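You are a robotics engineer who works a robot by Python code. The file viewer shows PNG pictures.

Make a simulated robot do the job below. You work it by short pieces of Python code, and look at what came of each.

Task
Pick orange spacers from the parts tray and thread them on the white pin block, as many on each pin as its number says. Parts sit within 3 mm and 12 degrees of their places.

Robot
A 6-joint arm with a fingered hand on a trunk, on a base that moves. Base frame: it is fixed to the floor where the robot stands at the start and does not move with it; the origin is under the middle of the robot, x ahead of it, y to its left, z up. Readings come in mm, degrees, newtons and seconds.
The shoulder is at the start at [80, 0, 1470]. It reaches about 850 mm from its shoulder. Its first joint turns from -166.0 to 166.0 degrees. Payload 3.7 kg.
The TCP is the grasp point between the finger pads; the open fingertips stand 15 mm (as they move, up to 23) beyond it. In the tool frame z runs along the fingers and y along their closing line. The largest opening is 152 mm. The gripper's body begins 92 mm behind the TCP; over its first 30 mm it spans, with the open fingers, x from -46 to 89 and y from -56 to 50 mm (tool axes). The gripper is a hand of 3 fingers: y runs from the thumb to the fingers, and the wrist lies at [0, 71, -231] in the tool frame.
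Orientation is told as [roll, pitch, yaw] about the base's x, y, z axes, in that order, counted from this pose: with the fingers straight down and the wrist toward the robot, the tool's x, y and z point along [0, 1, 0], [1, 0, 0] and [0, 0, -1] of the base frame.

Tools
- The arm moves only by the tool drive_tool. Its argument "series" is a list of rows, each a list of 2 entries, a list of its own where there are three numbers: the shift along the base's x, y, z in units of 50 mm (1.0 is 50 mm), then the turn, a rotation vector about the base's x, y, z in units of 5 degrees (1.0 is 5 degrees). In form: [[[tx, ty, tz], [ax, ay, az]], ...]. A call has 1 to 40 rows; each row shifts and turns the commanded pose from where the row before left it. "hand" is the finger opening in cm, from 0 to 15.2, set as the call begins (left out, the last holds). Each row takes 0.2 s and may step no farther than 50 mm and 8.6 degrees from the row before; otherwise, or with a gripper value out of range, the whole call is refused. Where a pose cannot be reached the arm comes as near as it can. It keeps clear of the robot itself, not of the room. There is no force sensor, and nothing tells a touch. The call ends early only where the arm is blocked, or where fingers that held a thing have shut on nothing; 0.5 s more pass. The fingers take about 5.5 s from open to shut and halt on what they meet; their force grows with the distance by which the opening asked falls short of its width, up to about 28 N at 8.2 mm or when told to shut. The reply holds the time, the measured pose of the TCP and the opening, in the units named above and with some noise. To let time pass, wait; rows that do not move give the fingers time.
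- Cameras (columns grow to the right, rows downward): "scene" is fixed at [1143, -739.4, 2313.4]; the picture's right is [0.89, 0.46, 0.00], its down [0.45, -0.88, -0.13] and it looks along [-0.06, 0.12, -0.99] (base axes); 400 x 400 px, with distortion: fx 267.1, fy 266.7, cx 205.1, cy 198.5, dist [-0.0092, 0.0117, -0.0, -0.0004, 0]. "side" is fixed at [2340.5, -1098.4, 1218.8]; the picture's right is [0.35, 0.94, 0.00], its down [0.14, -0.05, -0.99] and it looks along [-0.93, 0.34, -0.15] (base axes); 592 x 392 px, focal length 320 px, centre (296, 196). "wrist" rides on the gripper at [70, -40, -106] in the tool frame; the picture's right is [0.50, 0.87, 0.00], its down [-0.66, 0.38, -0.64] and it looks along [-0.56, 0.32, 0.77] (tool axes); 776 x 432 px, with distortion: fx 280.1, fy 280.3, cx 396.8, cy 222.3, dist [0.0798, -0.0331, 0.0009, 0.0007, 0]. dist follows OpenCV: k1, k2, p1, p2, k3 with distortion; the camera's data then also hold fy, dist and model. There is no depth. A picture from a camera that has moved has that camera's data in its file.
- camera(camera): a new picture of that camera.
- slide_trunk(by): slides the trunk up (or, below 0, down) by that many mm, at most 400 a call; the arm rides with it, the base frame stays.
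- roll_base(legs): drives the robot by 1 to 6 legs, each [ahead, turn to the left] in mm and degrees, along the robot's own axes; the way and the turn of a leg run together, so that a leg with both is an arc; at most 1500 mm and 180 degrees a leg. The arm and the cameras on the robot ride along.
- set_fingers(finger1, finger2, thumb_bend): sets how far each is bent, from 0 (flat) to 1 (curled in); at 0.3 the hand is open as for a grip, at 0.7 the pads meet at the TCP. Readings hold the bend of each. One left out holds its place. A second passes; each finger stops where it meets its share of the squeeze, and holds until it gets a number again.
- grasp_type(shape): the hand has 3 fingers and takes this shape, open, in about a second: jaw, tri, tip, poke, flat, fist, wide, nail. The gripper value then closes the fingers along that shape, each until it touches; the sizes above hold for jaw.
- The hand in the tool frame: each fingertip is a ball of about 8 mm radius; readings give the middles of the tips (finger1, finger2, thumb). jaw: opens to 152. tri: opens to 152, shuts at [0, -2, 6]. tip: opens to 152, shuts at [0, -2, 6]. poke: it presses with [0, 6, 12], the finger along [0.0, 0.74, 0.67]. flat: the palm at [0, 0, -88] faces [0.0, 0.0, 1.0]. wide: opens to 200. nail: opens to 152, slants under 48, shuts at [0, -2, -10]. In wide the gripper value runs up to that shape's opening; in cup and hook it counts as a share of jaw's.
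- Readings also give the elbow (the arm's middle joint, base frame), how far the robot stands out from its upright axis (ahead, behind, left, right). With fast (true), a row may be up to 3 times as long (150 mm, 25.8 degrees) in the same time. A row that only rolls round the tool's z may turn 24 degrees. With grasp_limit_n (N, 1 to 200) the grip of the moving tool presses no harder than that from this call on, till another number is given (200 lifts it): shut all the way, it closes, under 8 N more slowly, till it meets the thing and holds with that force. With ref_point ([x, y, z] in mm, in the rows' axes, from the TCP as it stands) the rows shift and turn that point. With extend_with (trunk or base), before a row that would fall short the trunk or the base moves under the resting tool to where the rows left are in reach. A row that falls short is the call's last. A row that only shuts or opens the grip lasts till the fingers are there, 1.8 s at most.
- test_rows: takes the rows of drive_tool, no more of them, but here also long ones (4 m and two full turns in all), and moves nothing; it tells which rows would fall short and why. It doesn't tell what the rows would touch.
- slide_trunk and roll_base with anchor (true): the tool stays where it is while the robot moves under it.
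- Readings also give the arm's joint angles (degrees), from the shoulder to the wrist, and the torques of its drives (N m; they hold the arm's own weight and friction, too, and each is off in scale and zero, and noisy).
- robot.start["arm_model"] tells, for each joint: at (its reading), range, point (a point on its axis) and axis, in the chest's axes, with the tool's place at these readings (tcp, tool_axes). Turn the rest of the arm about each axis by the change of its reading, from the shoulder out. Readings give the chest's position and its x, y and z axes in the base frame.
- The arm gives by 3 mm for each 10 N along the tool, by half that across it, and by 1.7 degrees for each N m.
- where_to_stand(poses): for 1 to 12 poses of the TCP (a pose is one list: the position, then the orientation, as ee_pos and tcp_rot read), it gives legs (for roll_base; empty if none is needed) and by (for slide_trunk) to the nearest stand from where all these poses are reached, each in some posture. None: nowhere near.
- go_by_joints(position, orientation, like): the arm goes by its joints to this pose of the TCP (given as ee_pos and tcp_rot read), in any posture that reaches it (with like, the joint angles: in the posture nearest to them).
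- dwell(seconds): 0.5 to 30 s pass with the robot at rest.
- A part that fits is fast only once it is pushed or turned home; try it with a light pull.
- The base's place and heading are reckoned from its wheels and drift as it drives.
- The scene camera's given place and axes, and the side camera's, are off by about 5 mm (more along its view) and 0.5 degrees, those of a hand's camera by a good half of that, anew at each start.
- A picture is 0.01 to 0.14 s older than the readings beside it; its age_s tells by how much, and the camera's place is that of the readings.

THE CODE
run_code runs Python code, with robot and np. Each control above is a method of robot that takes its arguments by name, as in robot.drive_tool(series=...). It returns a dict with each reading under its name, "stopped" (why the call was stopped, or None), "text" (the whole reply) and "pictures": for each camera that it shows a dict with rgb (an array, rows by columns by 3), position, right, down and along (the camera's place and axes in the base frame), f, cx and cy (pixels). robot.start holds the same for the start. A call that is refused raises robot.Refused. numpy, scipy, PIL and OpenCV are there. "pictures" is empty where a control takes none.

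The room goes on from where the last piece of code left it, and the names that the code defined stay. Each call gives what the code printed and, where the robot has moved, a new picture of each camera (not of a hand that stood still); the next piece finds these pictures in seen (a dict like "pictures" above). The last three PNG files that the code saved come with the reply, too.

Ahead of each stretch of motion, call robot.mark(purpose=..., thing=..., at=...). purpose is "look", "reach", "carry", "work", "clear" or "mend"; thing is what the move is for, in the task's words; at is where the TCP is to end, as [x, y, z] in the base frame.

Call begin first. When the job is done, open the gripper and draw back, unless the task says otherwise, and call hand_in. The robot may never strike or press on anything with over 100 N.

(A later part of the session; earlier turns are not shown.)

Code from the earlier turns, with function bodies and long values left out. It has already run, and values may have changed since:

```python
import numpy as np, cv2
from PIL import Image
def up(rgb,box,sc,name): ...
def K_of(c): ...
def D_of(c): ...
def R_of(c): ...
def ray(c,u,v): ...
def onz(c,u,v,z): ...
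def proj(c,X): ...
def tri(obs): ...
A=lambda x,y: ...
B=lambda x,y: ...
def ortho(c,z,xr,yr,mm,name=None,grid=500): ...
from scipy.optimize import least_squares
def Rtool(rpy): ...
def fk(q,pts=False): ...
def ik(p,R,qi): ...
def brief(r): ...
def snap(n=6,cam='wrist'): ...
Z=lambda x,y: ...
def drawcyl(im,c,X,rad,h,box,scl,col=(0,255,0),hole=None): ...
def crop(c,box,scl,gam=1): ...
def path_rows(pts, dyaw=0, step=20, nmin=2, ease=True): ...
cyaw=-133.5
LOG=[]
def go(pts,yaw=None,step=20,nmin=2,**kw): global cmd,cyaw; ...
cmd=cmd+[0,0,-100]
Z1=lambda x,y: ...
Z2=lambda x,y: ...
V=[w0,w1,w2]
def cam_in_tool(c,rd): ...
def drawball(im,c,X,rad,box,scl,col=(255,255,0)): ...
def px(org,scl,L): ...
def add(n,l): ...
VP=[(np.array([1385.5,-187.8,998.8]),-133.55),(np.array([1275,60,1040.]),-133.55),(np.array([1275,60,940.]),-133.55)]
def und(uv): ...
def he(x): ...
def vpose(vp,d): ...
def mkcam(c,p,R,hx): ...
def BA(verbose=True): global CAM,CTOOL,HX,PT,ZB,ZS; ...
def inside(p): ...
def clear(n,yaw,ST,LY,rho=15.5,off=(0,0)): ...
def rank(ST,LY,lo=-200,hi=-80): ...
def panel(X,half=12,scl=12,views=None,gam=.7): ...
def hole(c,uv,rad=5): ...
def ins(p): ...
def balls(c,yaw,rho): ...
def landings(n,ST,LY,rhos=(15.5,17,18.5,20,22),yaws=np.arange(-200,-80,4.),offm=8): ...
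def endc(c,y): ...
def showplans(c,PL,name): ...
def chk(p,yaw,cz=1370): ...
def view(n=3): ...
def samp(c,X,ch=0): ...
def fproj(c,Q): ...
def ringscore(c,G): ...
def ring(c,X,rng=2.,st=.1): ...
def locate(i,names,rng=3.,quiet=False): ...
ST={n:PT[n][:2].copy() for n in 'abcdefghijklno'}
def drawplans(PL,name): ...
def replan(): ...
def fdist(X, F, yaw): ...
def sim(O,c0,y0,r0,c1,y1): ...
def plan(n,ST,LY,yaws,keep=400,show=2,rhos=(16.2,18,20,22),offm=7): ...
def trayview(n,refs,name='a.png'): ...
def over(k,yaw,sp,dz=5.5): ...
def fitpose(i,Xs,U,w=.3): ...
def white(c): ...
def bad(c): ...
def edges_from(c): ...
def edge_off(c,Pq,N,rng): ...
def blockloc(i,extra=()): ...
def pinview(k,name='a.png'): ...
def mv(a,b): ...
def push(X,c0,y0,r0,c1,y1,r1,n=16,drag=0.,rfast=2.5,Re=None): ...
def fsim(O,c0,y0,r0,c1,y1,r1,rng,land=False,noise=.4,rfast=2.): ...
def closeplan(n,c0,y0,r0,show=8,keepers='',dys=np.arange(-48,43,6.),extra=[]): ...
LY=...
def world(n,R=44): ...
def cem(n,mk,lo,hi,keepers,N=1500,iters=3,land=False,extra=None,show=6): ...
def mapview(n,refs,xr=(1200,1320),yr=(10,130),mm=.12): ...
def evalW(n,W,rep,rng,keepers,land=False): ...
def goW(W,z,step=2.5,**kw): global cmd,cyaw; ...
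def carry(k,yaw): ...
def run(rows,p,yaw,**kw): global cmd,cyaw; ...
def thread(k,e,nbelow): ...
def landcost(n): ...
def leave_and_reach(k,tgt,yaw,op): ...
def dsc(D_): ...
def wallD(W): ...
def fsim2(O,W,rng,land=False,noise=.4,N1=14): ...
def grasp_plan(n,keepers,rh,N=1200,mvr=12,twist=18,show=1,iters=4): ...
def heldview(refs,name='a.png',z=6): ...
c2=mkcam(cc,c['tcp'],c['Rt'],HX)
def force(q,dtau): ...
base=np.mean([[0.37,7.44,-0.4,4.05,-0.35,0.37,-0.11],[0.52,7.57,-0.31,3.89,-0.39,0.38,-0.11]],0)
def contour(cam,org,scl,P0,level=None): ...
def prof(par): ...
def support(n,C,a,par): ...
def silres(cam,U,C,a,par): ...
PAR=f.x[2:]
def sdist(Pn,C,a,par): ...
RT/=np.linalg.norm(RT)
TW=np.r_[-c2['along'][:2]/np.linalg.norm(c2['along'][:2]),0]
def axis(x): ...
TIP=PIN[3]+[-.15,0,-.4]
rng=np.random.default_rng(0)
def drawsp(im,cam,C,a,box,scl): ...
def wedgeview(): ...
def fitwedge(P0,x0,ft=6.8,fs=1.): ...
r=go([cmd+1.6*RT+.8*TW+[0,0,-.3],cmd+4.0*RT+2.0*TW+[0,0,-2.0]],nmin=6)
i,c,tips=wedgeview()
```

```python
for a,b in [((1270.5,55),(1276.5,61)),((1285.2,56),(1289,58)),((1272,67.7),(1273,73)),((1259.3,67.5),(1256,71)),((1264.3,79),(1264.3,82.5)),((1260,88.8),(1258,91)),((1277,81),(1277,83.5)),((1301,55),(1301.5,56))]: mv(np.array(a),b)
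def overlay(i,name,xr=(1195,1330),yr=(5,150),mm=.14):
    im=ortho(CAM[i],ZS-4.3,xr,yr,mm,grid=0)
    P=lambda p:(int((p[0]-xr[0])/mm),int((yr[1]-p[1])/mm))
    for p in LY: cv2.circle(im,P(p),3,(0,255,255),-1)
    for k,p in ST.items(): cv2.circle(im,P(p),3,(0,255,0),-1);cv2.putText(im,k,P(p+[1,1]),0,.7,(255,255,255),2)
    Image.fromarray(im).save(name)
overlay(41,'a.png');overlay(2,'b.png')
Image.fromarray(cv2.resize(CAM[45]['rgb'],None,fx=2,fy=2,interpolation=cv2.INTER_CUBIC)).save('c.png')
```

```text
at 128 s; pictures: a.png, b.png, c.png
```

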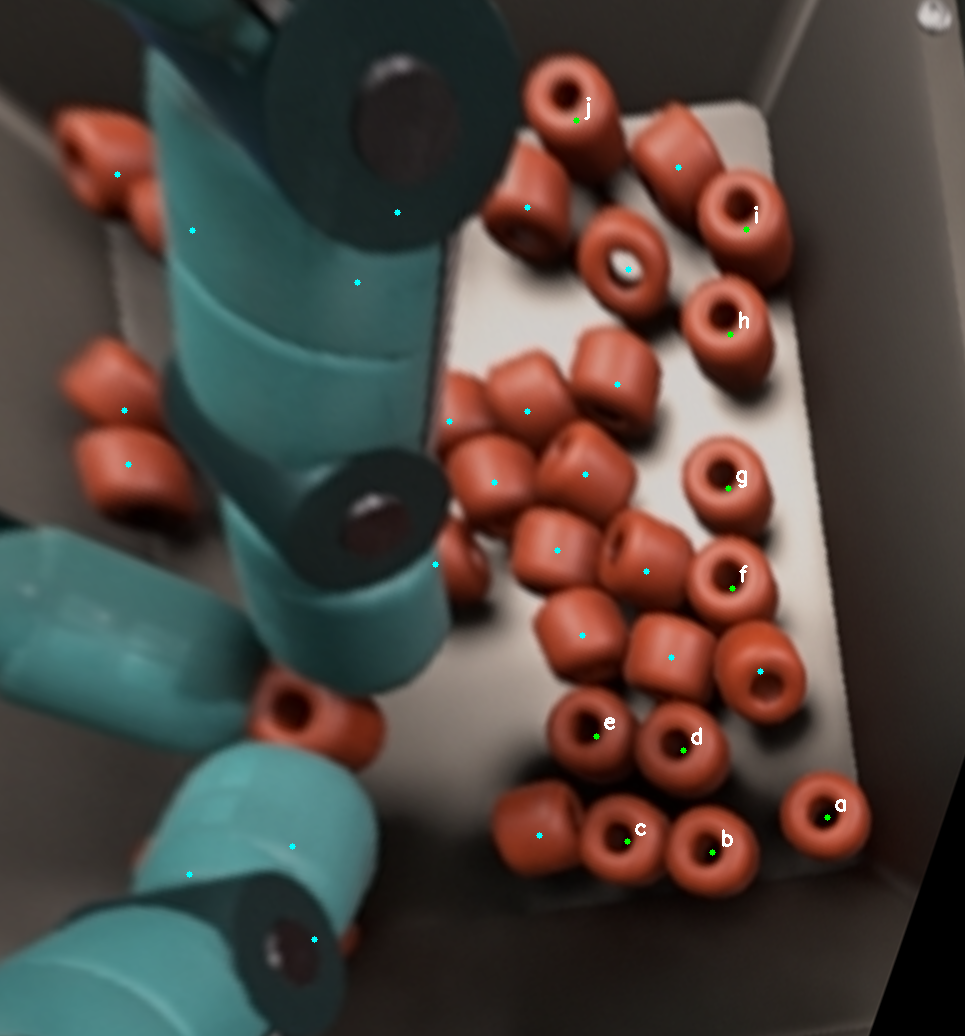

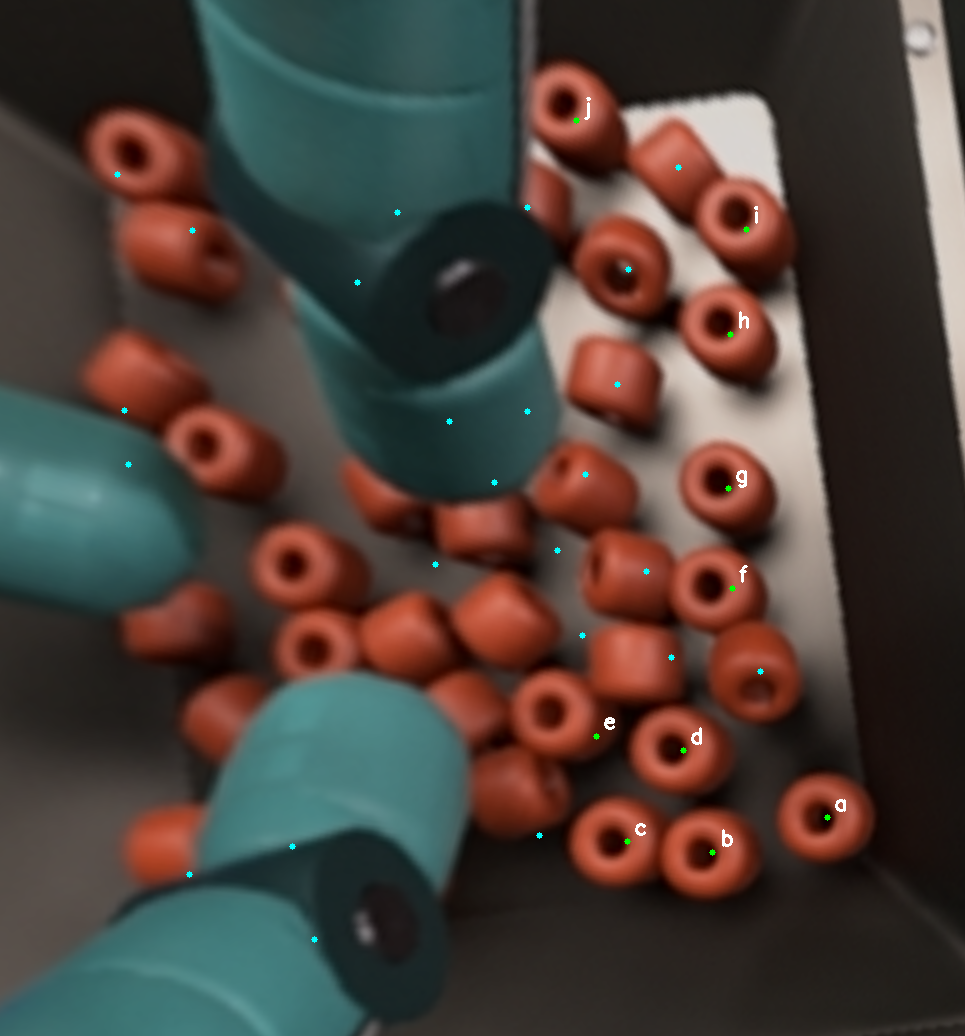

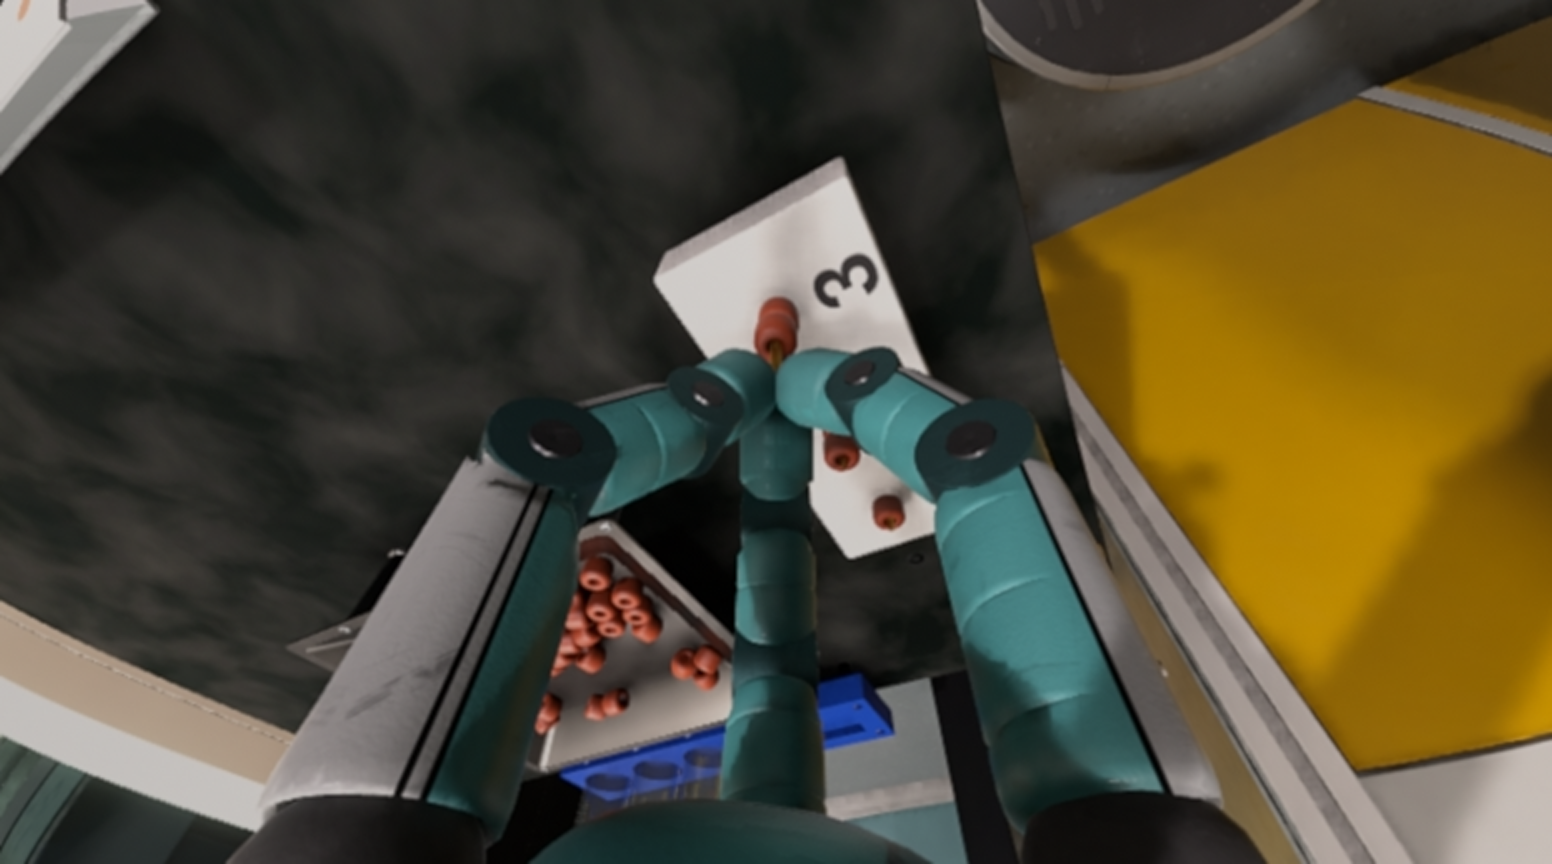

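```python
NEXT=[]
import time
PL={}
t0=time.time()
for n in 'eg':
    for rh in (17.5,21):
        PL[n,rh]=grasp_plan(n,'',rh,show=2)
        print(time.time()-t0)
```

```text
e 17.5 [[1267.8, 45.6, -80.0, 17.5, 7.9], [1262.8, 49.8, -83.7, 17.5, 0.0], [1272.2, 50.1, -96.4, 17.5, 0.0]] cost 7.21 jam 0.35 gap 17.4 tot 117 {'e': (1271, 51), 'b': (1299, 28), 'c': (1282, 26), 'd': (1300, 45), 'f': (1303, 68), 'g': (1298, 82)}
[[1269.5, 46.7, -85.3, 17.5, 7.9], [1269.7, 53.3, -82.6, 17.5, 0.0], [1259.5, 57.6, -94.1, 17.5, 0.0]] cost 7.24 jam 0.39 gap 18.2 tot 120 {'e': (1261, 57), 'c': (1282, 30), 'd': (1299, 54), 'f': (1299, 70)}
14.033987760543823
e 21 [[1267.6, 46.0, -81.0, 21.0, 7.9], [1264.1, 55.0, -89.2, 21.0, 0.0], [1259.4, 59.0, -104.8, 17.5, 0.0]] cost 8.23 jam 0.47 gap 14.6 tot 123 {'e': (1261, 60), 'b': (1296, 30), 'c': (1280, 29), 'd': (1295, 52), 'f': (1301, 72), 'g': (1297, 83)}
[[1266.5, 47.5, -80.7, 21.0, 8.1], [1265.6, 57.5, -81.8, 21.0, 0.0], [1256.1, 54.8, -86.3, 17.5, 0.0]] cost 8.41 jam 0.31 gap 19.3 tot 129 {'e': (1257, 55), 'd': (1300, 55), 'f': (1300, 71), 'g': (1297, 82)}
28.419291734695435
g 17.5 [[1303.7, 85.6, -100.3, 17.5, 7.2], [1292.9, 85.2, -110.4, 17.5, 0.0], [1294.2, 85.1, -119.9, 17.5, 0.0]] cost 4.04 jam 0.02 gap 18.5 tot 115 {'g': (1294, 85), 'e': (1278, 46), 'f': (1289, 66), 'h': (1287, 104)}
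[[1303.5, 85.6, -101.1, 17.5, 7.4], [1292.8, 83.9, -108.3, 17.5, 0.0], [1294.6, 82.3, -115.6, 17.5, 0.0]] cost 4.57 jam 0.02 gap 17.6 tot 105 {'g': (1296, 82), 'd': (1291, 44), 'e': (1278, 46), 'f': (1290, 65), 'h': (1285, 105)}
43.48577570915222
g 21 [[1308.3, 83.0, -108.3, 21.0, 7.5], [1298.0, 87.3, -110.9, 21.0, 0.9], [1291.0, 87.0, -102.0, 17.5, 0.0]] cost 6.39 jam 0.18 gap 16.6 tot 127 {'g': (1291, 86), 'f': (1291, 69), 'h': (1280, 102), 'i': (1296, 120)}
[[1307.9, 84.9, -107.2, 21.0, 7.5], [1298.0, 85.9, -109.4, 21.0, 1.1], [1289.4, 87.6, -98.4, 17.5, 0.0]] cost 6.58 jam 0.36 gap 16.6 tot 142 {'g': (1289, 87), 'f': (1290, 70), 'h': (1278, 103), 'i': (1295, 121)}
63.03845572471619
at 128 s; pictures: none, as the robot has not moved
```

```python
for n,rh in [('h',17.5),('j',21),('a',17.5),('j',17.5)]:
    PL[n,rh]=grasp_plan(n,'',rh,show=2)
```

```text
h 17.5 [[1306.6, 95.6, -100.9, 17.5, 6.9], [1295.5, 106.4, -114.7, 17.5, 0.0], [1295.4, 101.1, -103.3, 17.5, 0.0]] cost 4.49 jam 0.30 gap 19.4 tot 100 {'h': (1297, 101), 'g': (1296, 81), 'i': (1287, 124), 'j': (1270, 137)}
[[1306.3, 94.4, -102.2, 17.5, 6.8], [1297.6, 98.5, -105.9, 17.5, 1.3], [1297.1, 96.6, -112.7, 17.5, 0.0]] cost 4.72 jam 0.00 gap 16.9 tot 84 {'h': (1295, 98), 'g': (1291, 81), 'i': (1291, 123), 'j': (1273, 135)}
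j 21 [[1266.0, 130.8, -138.1, 21.0, 6.0], [1270.0, 122.1, -143.3, 21.0, 0.0], [1282.0, 127.4, -142.0, 17.5, 0.0]] cost 2.48 jam 0.67 gap 14.2 tot 85 {'j': (1281, 127), 'i': (1307, 114)}
[[1262.8, 130.4, -135.3, 21.0, 6.0], [1268.3, 122.0, -138.2, 21.0, 0.0], [1280.3, 126.5, -136.4, 17.5, 0.0]] cost 4.26 jam 0.97 gap 12.1 tot 88 {'j': (1279, 125), 'h': (1298, 103), 'i': (1306, 116)}
a 17.5 [[1313.9, 41.1, -113.1, 17.5, 7.9], [1302.2, 42.8, -103.9, 17.5, 0.0], [1301.2, 37.8, -85.9, 17.5, 0.0]] cost 8.64 jam 0.64 gap 18.6 tot 113 {'a': (1304, 39), 'b': (1297, 18), 'c': (1271, 20), 'd': (1275, 49), 'e': (1264, 48), 'f': (1294, 70)}
[[1311.6, 40.7, -111.3, 17.5, 7.9], [1304.4, 40.0, -97.2, 17.5, 1.7], [1301.5, 44.2, -93.8, 17.5, 0.0]] cost 8.97 jam 0.49 gap 18.6 tot 111 {'a': (1302, 44), 'b': (1295, 21), 'c': (1272, 26), 'd': (1281, 50), 'e': (1270, 47), 'f': (1293, 72), 'g': (1297, 83)}
j 17.5 [[1271.1, 127.4, -150.3, 17.5, 6.6], [1275.4, 124.3, -156.2, 17.5, 0.0], [1283.3, 128.5, -145.2, 17.5, 0.0]] cost 3.53 jam 1.00 gap 16.6 tot 70 {'j': (1283, 131), 'h': (1300, 101), 'i': (1309, 112)}
[[1270.9, 127.0, -150.1, 17.5, 6.9], [1278.0, 124.5, -160.3, 17.5, 0.0], [1284.2, 127.8, -149.4, 17.5, 0.0]] cost 3.72 jam 0.26 gap 17.3 tot 75 {'j': (1284, 130), 'h': (1300, 101), 'i': (1309, 110)}
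at 128 s; pictures: none, as the robot has not moved
```

```python
for n,rh in [('g',16),('h',16)]:
    PL[n,rh]=grasp_plan(n,'',rh,N=2000,show=3,iters=7)
```

```text
g 16 [[1304.4, 87.1, -122.7, 16.0, 7.1], [1293.0, 88.8, -112.0, 16.0, 0.0], [1290.7, 84.1, -95.4, 16.0, 0.0]] cost 3.62 jam 0.02 gap 19.1 tot 143 {'g': (1292, 85), 'd': (1291, 44), 'e': (1278, 44), 'f': (1294, 65), 'h': (1279, 105), 'i': (1299, 119)}
[[1304.3, 86.0, -125.8, 16.0, 7.1], [1296.1, 90.5, -112.2, 16.0, 0.0], [1289.0, 86.0, -117.7, 16.0, 0.0]] cost 3.73 jam 0.06 gap 16.8 tot 145 {'g': (1290, 86), 'd': (1291, 42), 'e': (1276, 44), 'f': (1289, 62), 'h': (1282, 102), 'i': (1298, 120)}
[[1304.0, 85.4, -127.6, 16.0, 7.2], [1294.9, 88.3, -119.0, 16.0, 0.0], [1293.1, 85.4, -123.8, 16.0, 0.0]] cost 3.76 jam 0.01 gap 19.2 tot 119 {'g': (1293, 85), 'd': (1291, 43), 'e': (1277, 45), 'f': (1287, 65), 'h': (1288, 105)}
h 16 [[1306.3, 96.3, -98.1, 16.0, 6.5], [1294.4, 100.5, -114.9, 16.0, 0.0], [1293.4, 94.7, -115.5, 16.0, 0.0]] cost 2.42 jam 0.00 gap 17.8 tot 110 {'h': (1293, 95), 'g': (1288, 77), 'i': (1290, 123), 'j': (1273, 135)}
[[1306.0, 95.3, -100.3, 16.0, 6.5], [1294.0, 102.1, -116.5, 16.0, 0.0], [1293.1, 95.4, -112.6, 16.0, 0.0]] cost 2.68 jam 0.00 gap 18.6 tot 113 {'h': (1294, 96), 'g': (1289, 77), 'i': (1290, 125), 'j': (1271, 136)}
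[[1305.0, 94.9, -99.7, 16.0, 6.6], [1296.2, 100.2, -116.9, 16.0, 0.0], [1295.1, 95.6, -120.3, 16.0, 0.0]] cost 2.78 jam 0.00 gap 17.8 tot 86 {'h': (1294, 97), 'g': (1289, 79), 'i': (1293, 123), 'j': (1274, 134)}
at 128 s; pictures: none, as the robot has not moved
```

```python
PL['g',17.5]=grasp_plan('g','',17.5,N=2500,show=4,iters=10)
```

```text
g 17.5 [[1306.0, 85.4, -127.3, 17.5, 7.0], [1297.4, 86.8, -109.3, 17.5, 0.0], [1295.3, 83.7, -116.5, 17.5, 0.0]] cost 3.27 jam 0.01 gap 18.3 tot 92 {'g': (1296, 83), 'd': (1291, 44), 'f': (1291, 65), 'h': (1289, 104)}
[[1305.6, 83.8, -132.3, 17.5, 7.1], [1296.6, 86.3, -115.0, 17.5, 0.0], [1294.3, 82.3, -121.4, 17.5, 0.0]] cost 3.66 jam 0.07 gap 17.6 tot 111 {'g': (1296, 82), 'd': (1291, 43), 'e': (1278, 46), 'f': (1288, 66), 'h': (1290, 105)}
[[1306.1, 86.2, -125.9, 17.5, 7.1], [1296.7, 87.2, -110.8, 17.5, 0.0], [1296.8, 84.3, -121.0, 17.5, 0.0]] cost 3.73 jam 0.02 gap 17.7 tot 88 {'g': (1296, 83), 'f': (1291, 65), 'h': (1289, 104)}
[[1306.2, 87.6, -120.6, 17.5, 7.1], [1295.5, 83.1, -118.3, 17.5, 0.0], [1294.5, 83.4, -109.5, 17.5, 0.0]] cost 3.84 jam 0.10 gap 17.8 tot 104 {'g': (1295, 83), 'e': (1278, 45), 'f': (1291, 65), 'h': (1287, 104)}
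at 128 s; pictures: none, as the robot has not moved
```

```python
p=np.array([1306.3,85.5,906.5]);yaw=-126
print(chk(p,yaw)); print(chk(np.array([1295.5,83,890]),-112))
robot.mark(purpose='reach',thing='orange spacer in the parts tray',at=[1296,83,890.5])
d=p-cmd;d[2]=0;d/=np.linalg.norm(d);a=cmd+[0,0,11]
Q=np.array([a+25*d+[0,0,6],p-17*d+[0,0,16],p])
r=run([[[0,0,4/50],[0,0,0]],[[0,0,7/50],[0,0,0]]]+path_rows(Q-a,yaw-cyaw,20),p,yaw,hand=1.8)
print(r['fingertips'])
i,c,X=trayview('g','abcdefghij')
overlay(i,'b.png',(1240,1340),(20,150),.12)
```

```text
(array([  -6.58,   36.41,    0.  ,   65.79,  -33.99,  -80.78, -121.75]), np.float64(4.509352375932843e-13))
(array([  -6.62,   33.74,    0.  ,   67.14,  -28.56,  -72.54, -133.05]), np.float64(3.135009414085593e-13))
cmd [1306.3   85.5  906.5] -126.0 {'stopped': None, 'clock': 131.3, 'ee_pos': [1304.5, 85.7, 905.3], 'tcp_rot': [-0.1, 0.1, -126.1], 'grip_width': 18.0, 'joint angles': [-6.9, 36.3, 0.0, 65.5, -34.1, -80.5, -121.2], 'joint torques': [0.58, 13.37, -0.4, 4.55, -0.35, 0.35, -0.05]}
[[15.0, 8.7, 6.7], [-13.9, 9.1, 6.9], [0.3, -16.9, 5.9]]
tcp [1305.85   84.48  905.86] dev [-0.45 -1.02 -0.64 -0.08 -0.03 -0.17] {'a': 0.1, 'g': 0.4, 'j': 0.3}
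g [1297.17   81.73  885.11] 6.5 in tool [-5.4   7.32 20.75]
at 131 s; pictures: scene, wrist, side, a.png, b.png
```

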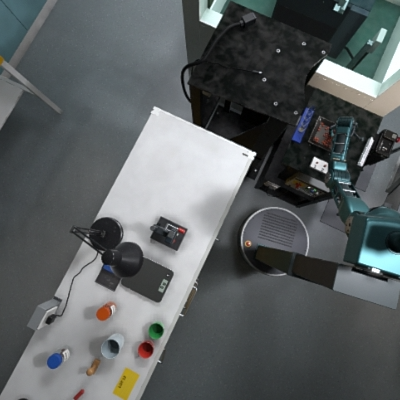

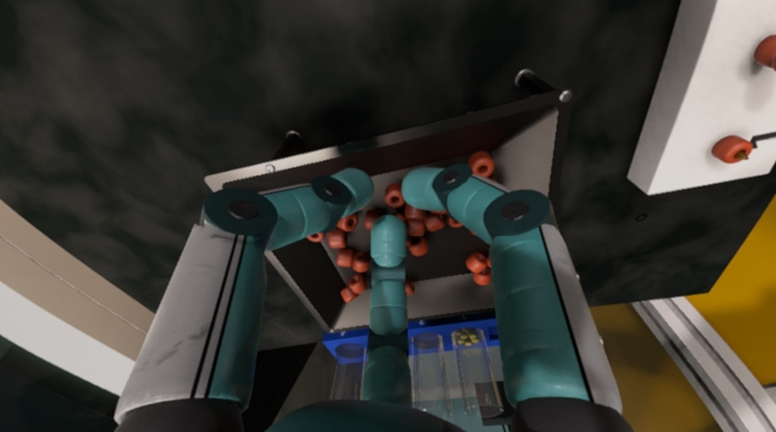

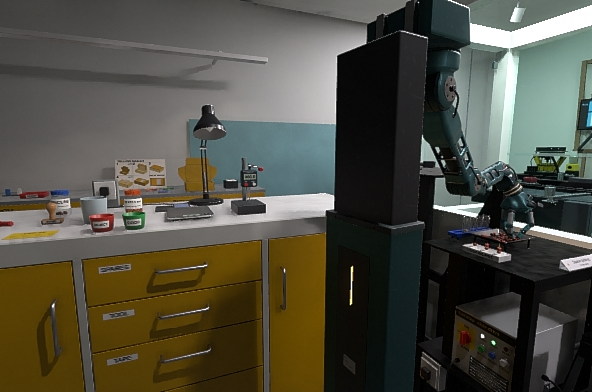

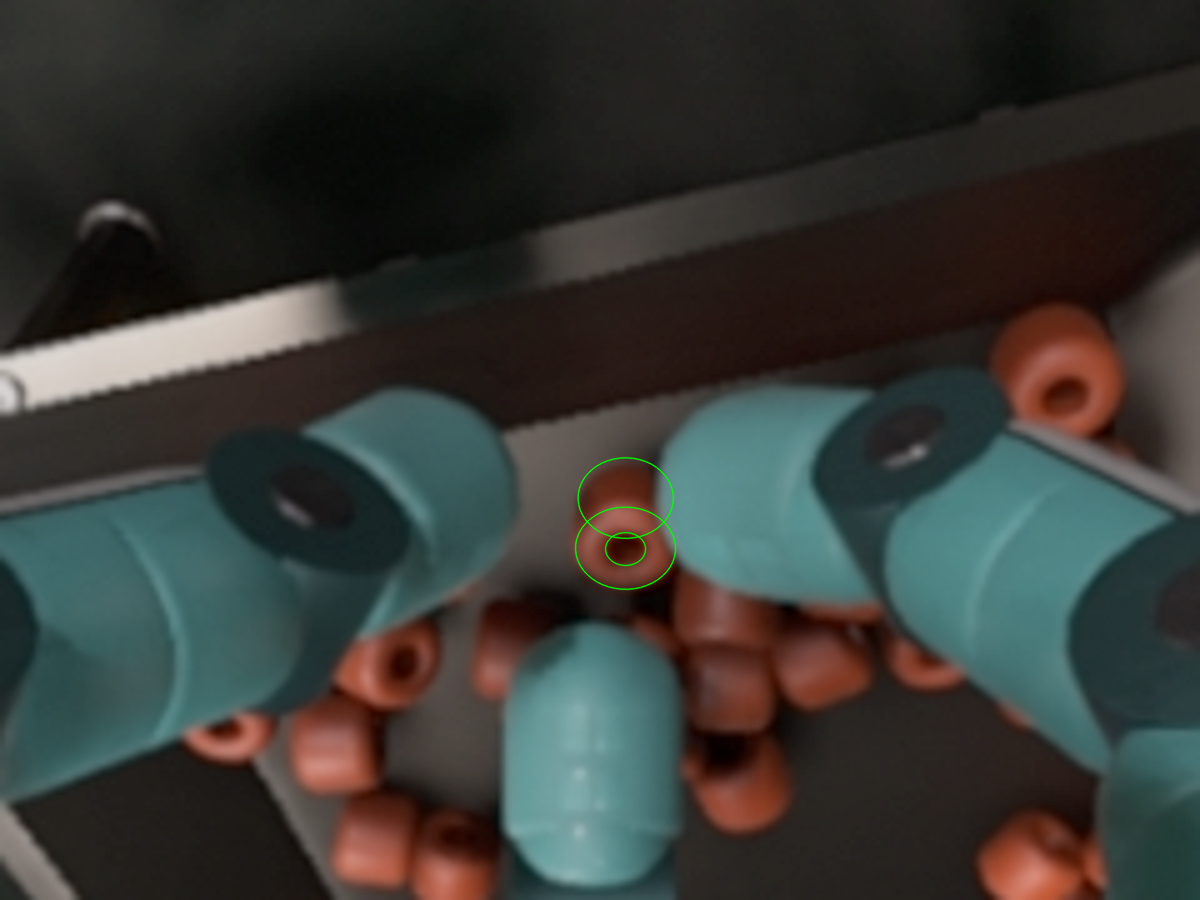

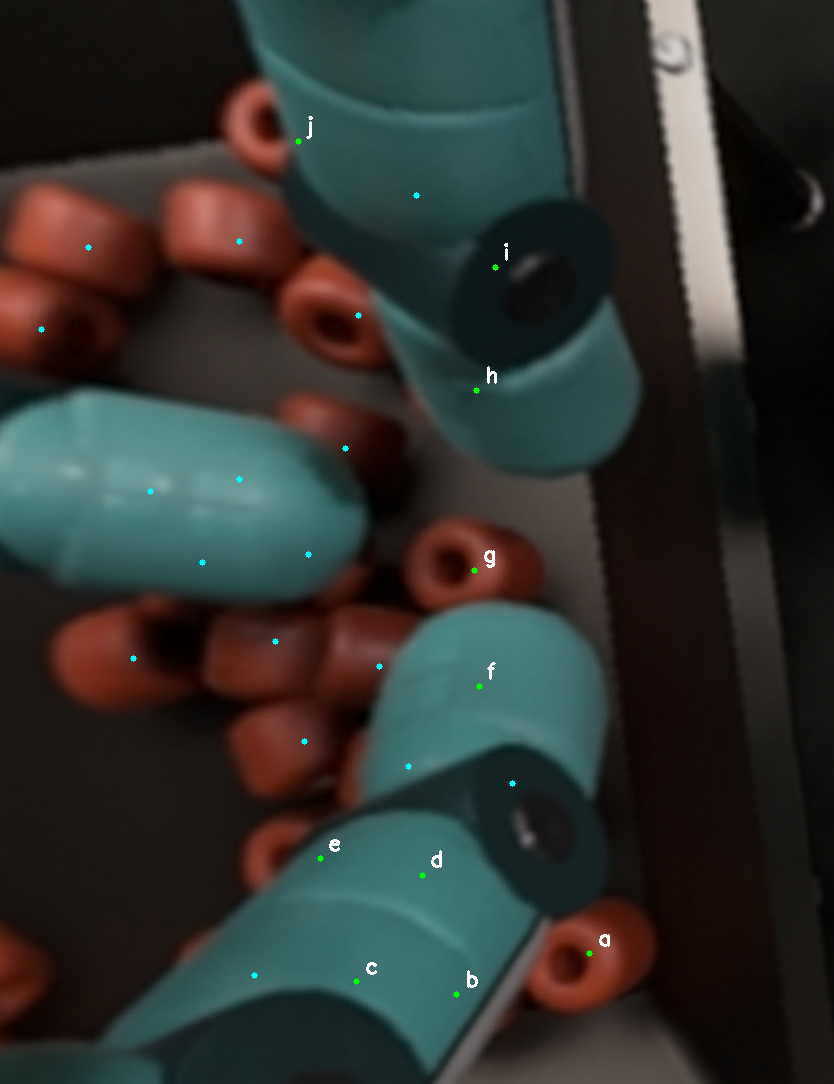

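```python
D=np.array([np.array(l[2]['ee_pos'])-l[0] for l in LOG])
print(np.median(D[:-2],0),D[:-8].std(0),D[-4:])
for j in [3,7,12,15,20,28,31,33,37,41,46]: print(j,(CAM[j]['tcp']-VP[j][0]).round(2),VP[j][1])
W=np.array([[[1305.8,85.5,-126,17,7],[1297,86,-112,17,0],[1295.6,83.2,-116,17,0]],
 [[1305.8,85.5,-126,17,7],[1296,85,-114,17,0],[1295.2,82.6,-116,17,0]],
 [[1305.8,85.5,-126,17,7],[1296,86,-112,17,0],[1294.2,83.2,-116,17,0]],
 [[1305.3,85.5,-126,17,7],[1296.5,86.5,-111,17,0],[1294.8,83.2,-116,17,0]],
 [[1305.3,85.5,-126,17,7],[1295.5,86,-114,17,0],[1293.5,84,-114,17,0]],
 [[1305.3,85.5,-126,17,7],[1296.5,86.5,-112,17,0],[1294.5,83,-112,17,0]],
 ],float)
cost,jam,gap,Xf,disp,nm=evalW('g',W,40,np.random.default_rng(0),'',True)
for j in range(len(W)): print('cost %.2f jam %.2f gap %.1f tot %.0f'%(cost[j],jam[j],gap[j],disp[j].sum()),{str(a):(round(x.real,1),round(x.imag,1)) for a,x,d in zip(nm,Xf[j],disp[j]) if a!='L' and d>.5},wallD(W)[j])
```

```text
[-0.95  0.38 -0.75] [0.88 0.72 0.74] [[ 0.03 -0.79 -0.5 ]
 [-1.77  1.22 -0.9 ]
 [-0.55 -0.35 -1.5 ]
 [-1.8   0.2  -1.2 ]]
3 [ 1.01  0.48 -0.81] -88.05
7 [-1.05 -0.61 -0.11] -85.05
12 [ 0.12 -0.56  0.24] -144.05
15 [-0.29  0.13  0.01] -144.05
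20 [0.75 0.09 0.41] -106.05
28 [-0.21 -0.58 -0.37] -120.05
31 [-0.53  0.84 -0.13] -102.05
33 [-0.1   0.27 -0.64] -102.05
37 [-0.53 -0.28 -0.33] -137.55
41 [ 1.   -0.55 -0.17] -139.05
46 [-0.45 -1.02 -0.64] -126.05
cost 0.28 jam 0.01 gap 17.6 tot 89 {'g': (np.float64(1295.7), np.float64(83.0)), 'a': (np.float64(1310.7), np.float64(35.7)), 'b': (np.float64(1294.9), np.float64(30.7)), 'c': (np.float64(1282.7), np.float64(32.2)), 'd': (np.float64(1290.7), np.float64(44.0)), 'e': (np.float64(1278.0), np.float64(46.4)), 'f': (np.float64(1290.8), np.float64(65.4)), 'h': (np.float64(1289.6), np.float64(104.2)), 'i': (np.float64(1299.4), np.float64(118.1))} [5.12 0.   0.  ]
cost 0.30 jam 0.02 gap 17.4 tot 94 {'g': (np.float64(1295.9), np.float64(82.6)), 'a': (np.float64(1310.7), np.float64(35.7)), 'b': (np.float64(1294.9), np.float64(30.7)), 'c': (np.float64(1282.6), np.float64(32.1)), 'd': (np.float64(1290.6), np.float64(43.6)), 'e': (np.float64(1278.1), np.float64(45.9)), 'f': (np.float64(1290.3), np.float64(65.4)), 'h': (np.float64(1289.5), np.float64(104.5)), 'i': (np.float64(1299.5), np.float64(117.8))} [5.12 0.   0.  ]
cost 0.31 jam 0.01 gap 18.6 tot 105 {'g': (np.float64(1295.3), np.float64(83.2)), 'a': (np.float64(1310.7), np.float64(35.5)), 'b': (np.float64(1294.8), np.float64(30.6)), 'c': (np.float64(1282.7), np.float64(32.3)), 'd': (np.float64(1290.7), np.float64(43.5)), 'e': (np.float64(1277.6), np.float64(45.6)), 'f': (np.float64(1289.7), np.float64(64.7)), 'h': (np.float64(1288.2), np.float64(104.2)), 'i': (np.float64(1299.5), np.float64(117.9))} [5.12 0.   0.  ]
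cost 0.31 jam 0.02 gap 18.6 tot 99 {'g': (np.float64(1295.6), np.float64(83.0)), 'a': (np.float64(1310.7), np.float64(35.6)), 'b': (np.float64(1294.9), np.float64(30.7)), 'c': (np.float64(1282.9), np.float64(32.1)), 'd': (np.float64(1290.8), np.float64(43.4)), 'e': (np.float64(1277.6), np.float64(45.7)), 'f': (np.float64(1290.3), np.float64(64.4)), 'h': (np.float64(1288.8), np.float64(104.4)), 'i': (np.float64(1299.3), np.float64(118.0))} [4.83 0.   0.  ]
cost 0.34 jam 0.03 gap 18.5 tot 108 {'g': (np.float64(1294.6), np.float64(84.0)), 'b': (np.float64(1294.8), np.float64(30.7)), 'c': (np.float64(1282.7), np.float64(32.1)), 'd': (np.float64(1290.8), np.float64(43.7)), 'e': (np.float64(1278.0), np.float64(46.0)), 'f': (np.float64(1289.5), np.float64(65.5)), 'h': (np.float64(1287.1), np.float64(104.2)), 'i': (np.float64(1299.4), np.float64(117.9))} [4.83 0.   0.  ]
cost 0.30 jam 0.02 gap 18.1 tot 100 {'g': (np.float64(1295.2), np.float64(83.1)), 'a': (np.float64(1310.8), np.float64(35.6)), 'b': (np.float64(1294.8), np.float64(30.7)), 'c': (np.float64(1282.8), np.float64(32.2)), 'd': (np.float64(1290.8), np.float64(43.5)), 'e': (np.float64(1278.1), np.float64(45.7)), 'f': (np.float64(1291.1), np.float64(64.8)), 'h': (np.float64(1287.6), np.float64(103.4)), 'i': (np.float64(1299.5), np.float64(117.9))} [4.83 0.   0.  ]
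at 131 s; pictures: none, as the robot has not moved
```

```python
o=np.array([.3,.5,0])
r=goW([np.array(w)+o for w in [(1305.3,85.5,-126),(1296.5,86.5,-111.5),(1294.8,83.2,-115)]],[898.0,891.2,890.6],step=2.5)
i,c,X=mapview('g','abcij',xr=(1245,1335),yr=(25,140),mm=.11)
```

```text
cmd [1295.1   83.7  890.6] -115.0 {'stopped': None, 'clock': 133.9, 'ee_pos': [1294.7, 83.6, 890.2], 'tcp_rot': [0.1, 0.2, -115.0], 'grip_width': 18.0, 'fingertips': [[15.0, 8.7, 6.7], [-13.9, 9.1, 6.9], [0.0, -17.4, 5.2]], 'joint angles': [-7.3, 34.5, 0.0, 65.7, -30.4, -73.4, -129.5], 'joint torques': [0.86, 12.5, -0.28, 4.6, -0.32, 0.3, -0.11]}
Traceback (most recent call last):
  File "code60", line 7, in mapview
    i=view();locate(i,refs);c=CAM[i]
             ~~~~~~^^^^^^^^
  File "code26", line 11, in locate
    r=least_squares(f,np.zeros(6),loss='soft_l1');r=least_squares(f,r.x,loss='cauchy',f_scale=2)
  File "code26", line 10, in <lambda>
    f=lambda d:np.r_[((proj(mkcam(c,*vpose(VP[i],d),HX),Xs)-U)/.25).ravel(),d[:3]/1,d[3:]/.2]
                       ~~~~^^^^^^^^^^^^^^^^^^^^^^^^^^^^^^^^
  File "code2", line 11, in proj
    X=np.atleast_2d(np.array(X,float)); Y=(X-c['position'])@R_of(c).T
                                           ~^~~~~~~~~~~~~~
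ValueError: operands could not be broadcast together with shapes (1,0) (3,)
at 134 s; pictures: scene, wrist, side
```

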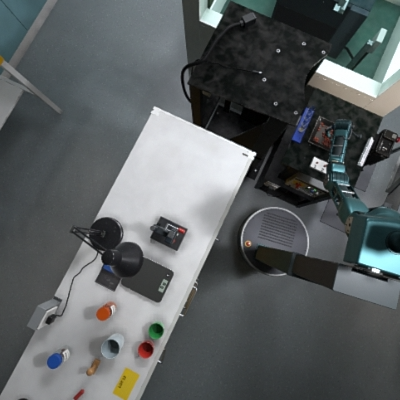

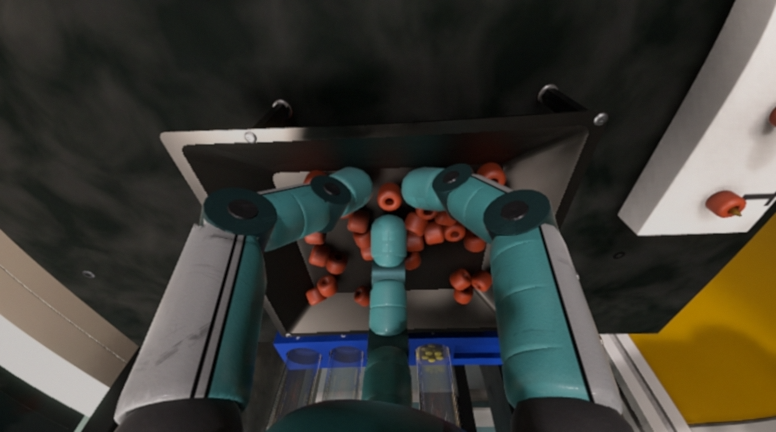

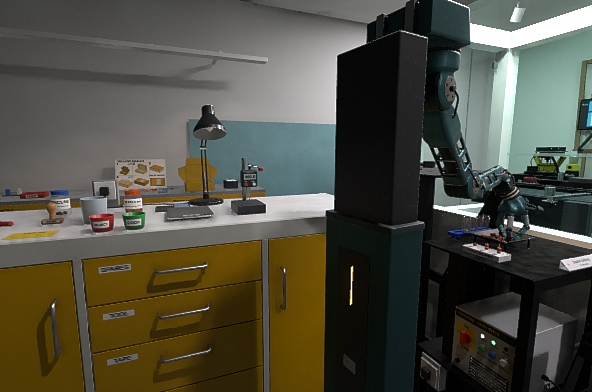

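```python
i,c,X=heldview('',z=5.4)
xr,yr,mm=(1255,1325),(45,120),.08
im=ortho(c,ZS-4.3,xr,yr,mm,grid=10)
for t in LOG[-1][2]['fingertips']:
    b=c['tcp']+c['Rt']@t;cv2.circle(im,(int((b[0]-xr[0])/mm),int((yr[1]-b[1])/mm)),int(7.5/mm),(255,255,0),2)
Image.fromarray(im).save('b.png')
print(c['tcp']+c['Rt']@X)
for l in LOG:
    if l[0][2]<893 and l[0][1]>0: print(l[0],l[1],l[2]['ee_pos'],l[2]['grip_width'],l[2]['joint torques'],l[2]['fingertips'])
```

```text
bore in tool [1.55 0.25 5.4 ] 8.6
[1296.4    82.82  885.2 ]
[1224.9   87.5  891. ] -85.0 [1224.0, 87.8, 890.8] 16.0 [-0.19, 13.6, -0.12, 4.05, 0.06, 0.67, 0.03] [[13.9, 7.9, 5.1], [-12.5, 7.8, 6.5], [0.0, -15.6, 5.7]]
[1227.6   86.5  889. ] -85.0 [1226.5, 88.2, 889.7] 15.7 [0.52, 11.24, -0.15, 3.25, 0.05, 0.12, -0.08] [[13.9, 7.9, 5.1], [-13.9, 7.7, 6.0], [0.0, -15.6, 5.7]]
[1227.6   86.5  889. ] -85.0 [1227.7, 86.8, 888.7] 7.9 [0.47, 11.86, -0.1, 3.56, 0.02, 0.4, -0.06] [[10.8, 5.6, 6.5], [-11.5, 5.8, 5.8], [0.2, -10.9, 6.0]]
[1246.5   95.4  889.6] -144.0 [1246.5, 97.0, 889.3] 23.9 [1.25, 13.1, -0.23, 3.15, -0.37, -0.13, -0.12] [[17.3, 10.3, 5.4], [-16.9, 10.1, 5.9], [-1.2, -20.2, 6.5]]
[1246.5   95.4  889.9] -144.0 [1247.0, 97.0, 889.2] 9.8 [0.32, 13.63, -0.61, 2.9, -0.31, 0.0, -0.06] [[11.6, 7.3, 6.5], [-7.3, 4.3, 4.8], [0.1, -12.7, 6.1]]
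[1239.8   56.2  889.7] -109.0 [1238.8, 56.1, 889.6] 22.1 [0.09, 11.75, -0.26, 3.34, -0.25, 0.39, -0.02] [[17.7, 10.5, 6.5], [-17.2, 9.5, 5.8], [-0.4, -19.7, 5.4]]
[1242.7   53.5  890.3] -71.0 [1241.6, 53.2, 889.1] 15.6 [0.47, 11.97, -0.31, 4.34, -0.01, 0.57, -0.04] [[12.3, 7.0, 4.8], [-11.2, 7.4, 5.3], [-0.4, -13.9, 4.8]]
[1245.7   53.   890.1] -74.0 [1246.8, 53.4, 889.3] 15.6 [0.46, 12.28, -0.26, 4.46, 0.02, 0.54, -0.12] [[12.3, 7.0, 4.8], [-11.2, 7.4, 5.3], [-0.4, -13.9, 4.8]]
[1245.7   53.   890.1] -74.0 [1246.8, 53.5, 889.3] 15.6 [0.46, 11.83, -0.49, 4.19, 0.02, 0.56, -0.06] [[12.3, 7.0, 4.8], [-11.2, 7.4, 5.3], [-0.4, -13.9, 4.8]]
[1249.3   56.2  890.3] -98.0 [1247.9, 56.6, 889.6] 14.6 [0.67, 11.25, -0.35, 3.78, -0.27, 0.35, -0.12] [[12.3, 7.0, 4.8], [-11.8, 6.7, 5.7], [0.3, -14.7, 5.5]]
[1249.3   56.2  891.1] -98.0 [1248.1, 56.6, 890.1] 21.3 [0.48, 12.16, -0.2, 4.52, -0.23, 0.46, -0.08] [[15.5, 9.5, 4.9], [-14.4, 9.1, 5.3], [-0.3, -17.7, 6.3]]
[1239.8   70.5  891. ] -109.0 [1238.9, 71.8, 890.7] 21.8 [0.18, 12.97, -0.46, 4.2, -0.38, 0.32, -0.06] [[16.1, 8.4, 5.7], [-16.5, 8.4, 5.4], [-0.3, -17.7, 6.3]]
[1238.    57.8  890.6] -120.0 [1236.8, 57.8, 888.8] 21.8 [0.4, 12.85, -0.2, 4.2, -0.44, 0.25, -0.02] [[16.1, 8.4, 5.7], [-16.5, 8.4, 5.4], [-0.3, -17.7, 6.3]]
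[1238.    58.5  890.1] -120.0 [1236.8, 58.1, 888.4] 9.7 [0.42, 11.81, -0.41, 3.59, -0.2, 0.22, -0.06] [[11.5, 5.9, 5.8], [-11.4, 5.7, 5.7], [0.4, -10.3, 4.9]]
[1233.3   74.2  890. ] -102.0 [1232.3, 75.0, 888.0] 19.3 [0.47, 12.36, -0.31, 4.31, -0.22, 0.38, -0.06] [[15.1, 9.3, 6.3], [-15.1, 8.8, 6.0], [0.0, -17.1, 6.5]]
[1233.3   74.2  890. ] -102.0 [1232.4, 74.7, 887.6] 11.4 [0.47, 12.79, -0.26, 4.24, -0.28, 0.44, -0.04] [[10.0, 5.6, 4.8], [-10.2, 6.6, 4.9], [0.2, -12.0, 5.3]]
[1248.5   47.   890.3] -139.0 [1247.7, 47.2, 890.4] 24.1 [0.6, 11.77, -0.25, 3.64, -0.46, 0.15, -0.04] [[18.0, 11.2, 5.8], [-16.8, 10.2, 6.2], [0.3, -19.3, 5.7]]
[1250.    45.5  890. ] -139.0 [1249.0, 45.8, 890.4] 8.4 [0.75, 11.18, -0.38, 3.3, -0.41, 0.01, -0.12] [[13.0, 7.7, 6.8], [-8.5, 5.0, 6.6], [-0.2, -13.8, 7.3]]
[1295.1   83.7  890.6] -115.0 [1294.7, 83.6, 890.2] 18.0 [0.86, 12.5, -0.28, 4.6, -0.32, 0.3, -0.11] [[15.0, 8.7, 6.7], [-13.9, 9.1, 6.9], [0.0, -17.4, 5.2]]
at 134 s; pictures: a.png, b.png
```

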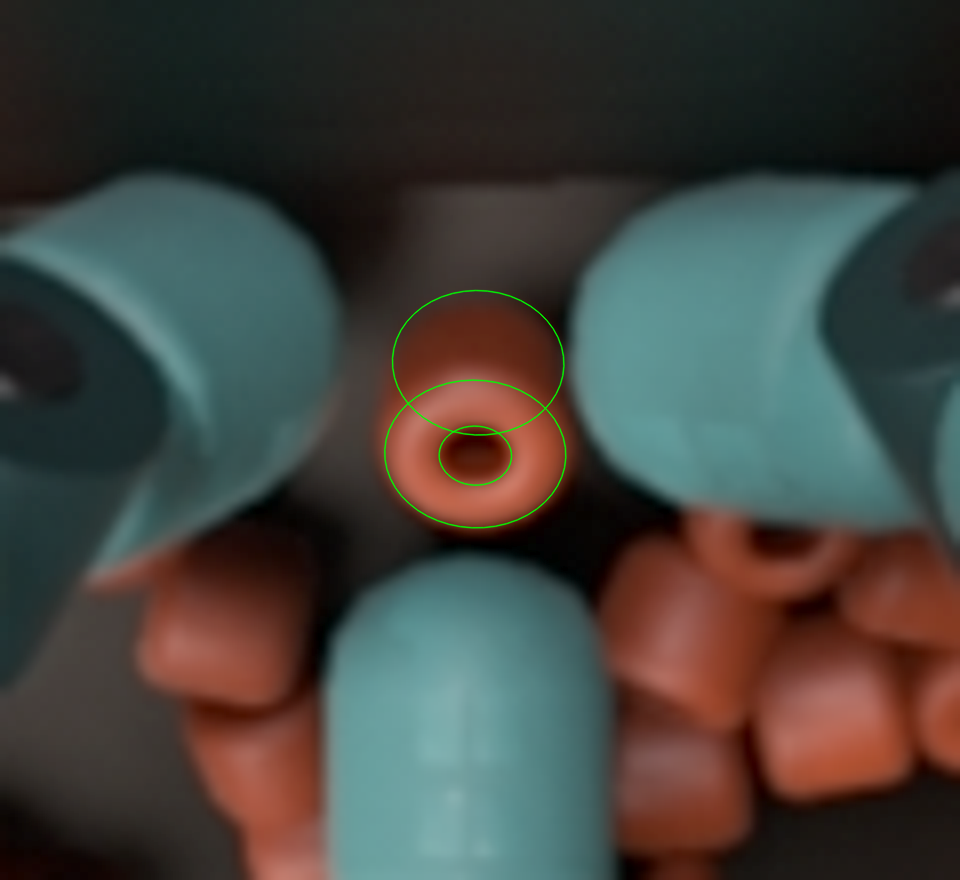

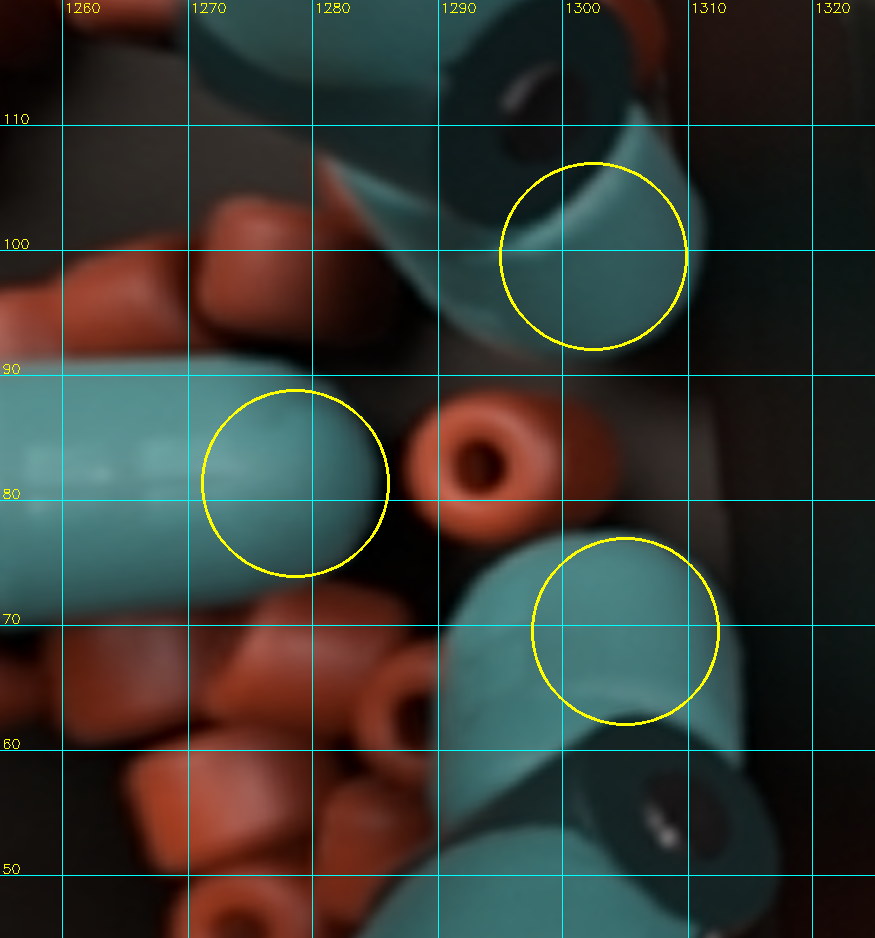

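```python
from scipy.optimize import minimize
def samp(c,Q):
    U=proj(c,Q).astype(np.float32);g=cv2.GaussianBlur(c['rgb'].astype(np.float32).mean(2),(0,0),.8)
    from scipy.ndimage import map_coordinates
    return map_coordinates(g,[U[:,1],U[:,0]],order=1,mode='nearest')
def patch(x,y,z,r,st=.5):
    g=np.arange(-r,r+.01,st);return np.array(np.meshgrid(g+x,g+y,[z])).reshape(3,-1).T
i=len(V)-1
ims=[ortho(CAM[j],890.5,(1270,1370),(-110,180),.3,grid=20) for j in (2,46,i)]
Image.fromarray(np.hstack(ims)).save('a.png')
```

```text
at 134 s; pictures: a.png
```

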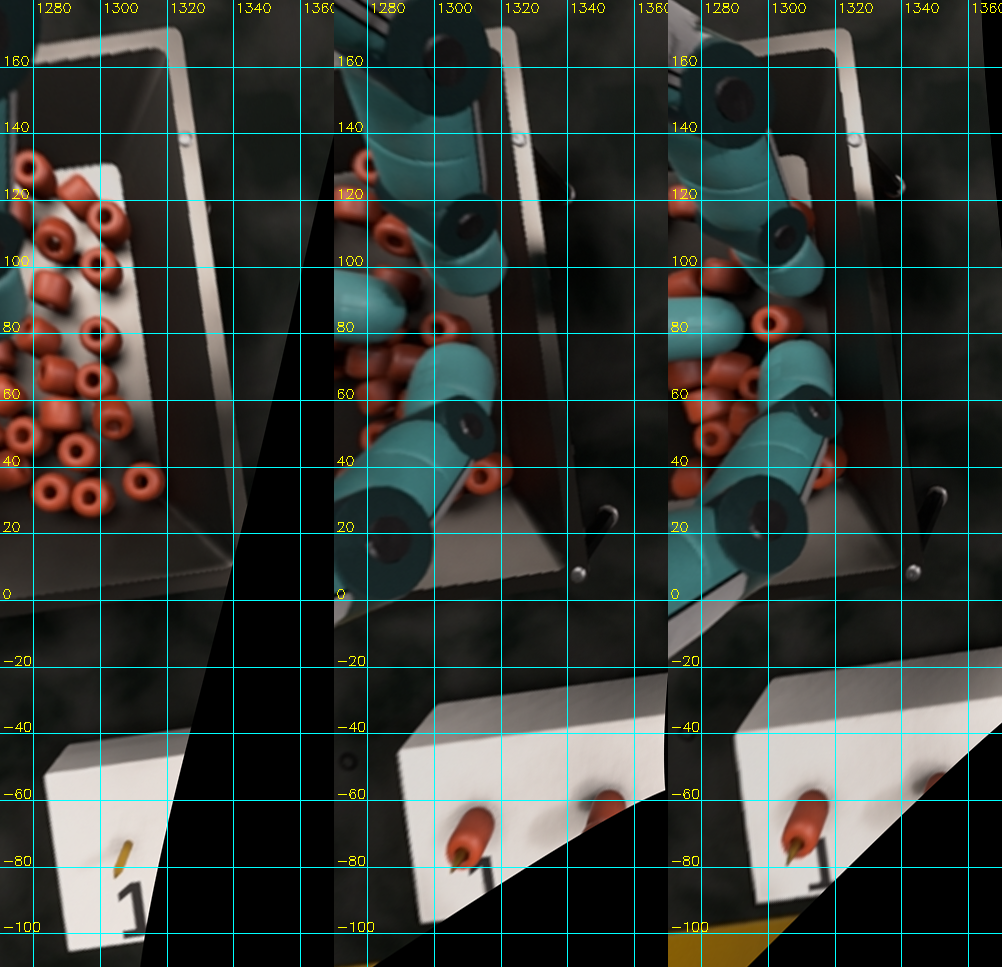

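```python
r=go([cmd+[.5,-.5,-.7]],nmin=1,hand=0,grasp_limit_n=5)
i,c,X=heldview('',z=5.6)
```

```text
cmd [1295.6   83.2  889.9] -115.0 {'stopped': None, 'clock': 135.2, 'ee_pos': [1295.1, 82.8, 889.7], 'tcp_rot': [0.1, 0.2, -115.0], 'grip_width': 8.9, 'fingertips': [[10.9, 6.7, 6.2], [-10.0, 6.2, 6.8], [0.1, -11.1, 5.9]], 'joint angles': [-7.2, 34.3, 0.0, 65.8, -30.4, -73.4, -129.6], 'joint torques': [0.48, 11.69, -0.43, 3.6, -0.26, 0.31, -0.1], 'chest position': [1482.3, -503.1, 1371.4]}
Traceback (most recent call last):
  File "code24", line 14, in ring
    sc_=ringscore(c,G);m=sc_>sc_.max()*.97 if sc_.max()>0 else sc_==sc_.max();return G[m].mean(0),sc_.max()
  File "code24", line 11, in ringscore
    d=samp(c,G[:,None]+2.75*UC)-samp(c,G[:,None]+1.75*UC);return (np.sign(d)*np.sqrt(np.abs(d))).mean(1)
      ~~~~^^^^^^^^^^^^^^^^^^^^^
  File "code100", line 4, in samp
    U=proj(c,Q).astype(np.float32);g=cv2.GaussianBlur(c['rgb'].astype(np.float32).mean(2),(0,0),.8)
      ~~~~^^^^^
  File "code2", line 12, in proj
    return cv2.projectPoints(Y,np.zeros(3),np.zeros(3),K_of(c),D_of(c))[0][:,0]
           ~~~~~~~~~~~~~~~~~^^^^^^^^^^^^^^^^^^^^^^^^^^^^^^^^^^^^^^^^^^^
cv2.error: OpenCV(4.12.0) /io/opencv/modules/calib3d/src/calibration_base.cpp:1490: error: (-215:Assertion failed) npoints >= 0 && (depth == CV_32F || depth == CV_64F) in function 'projectPoints'
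at 135 s; pictures: scene, wrist, side
```

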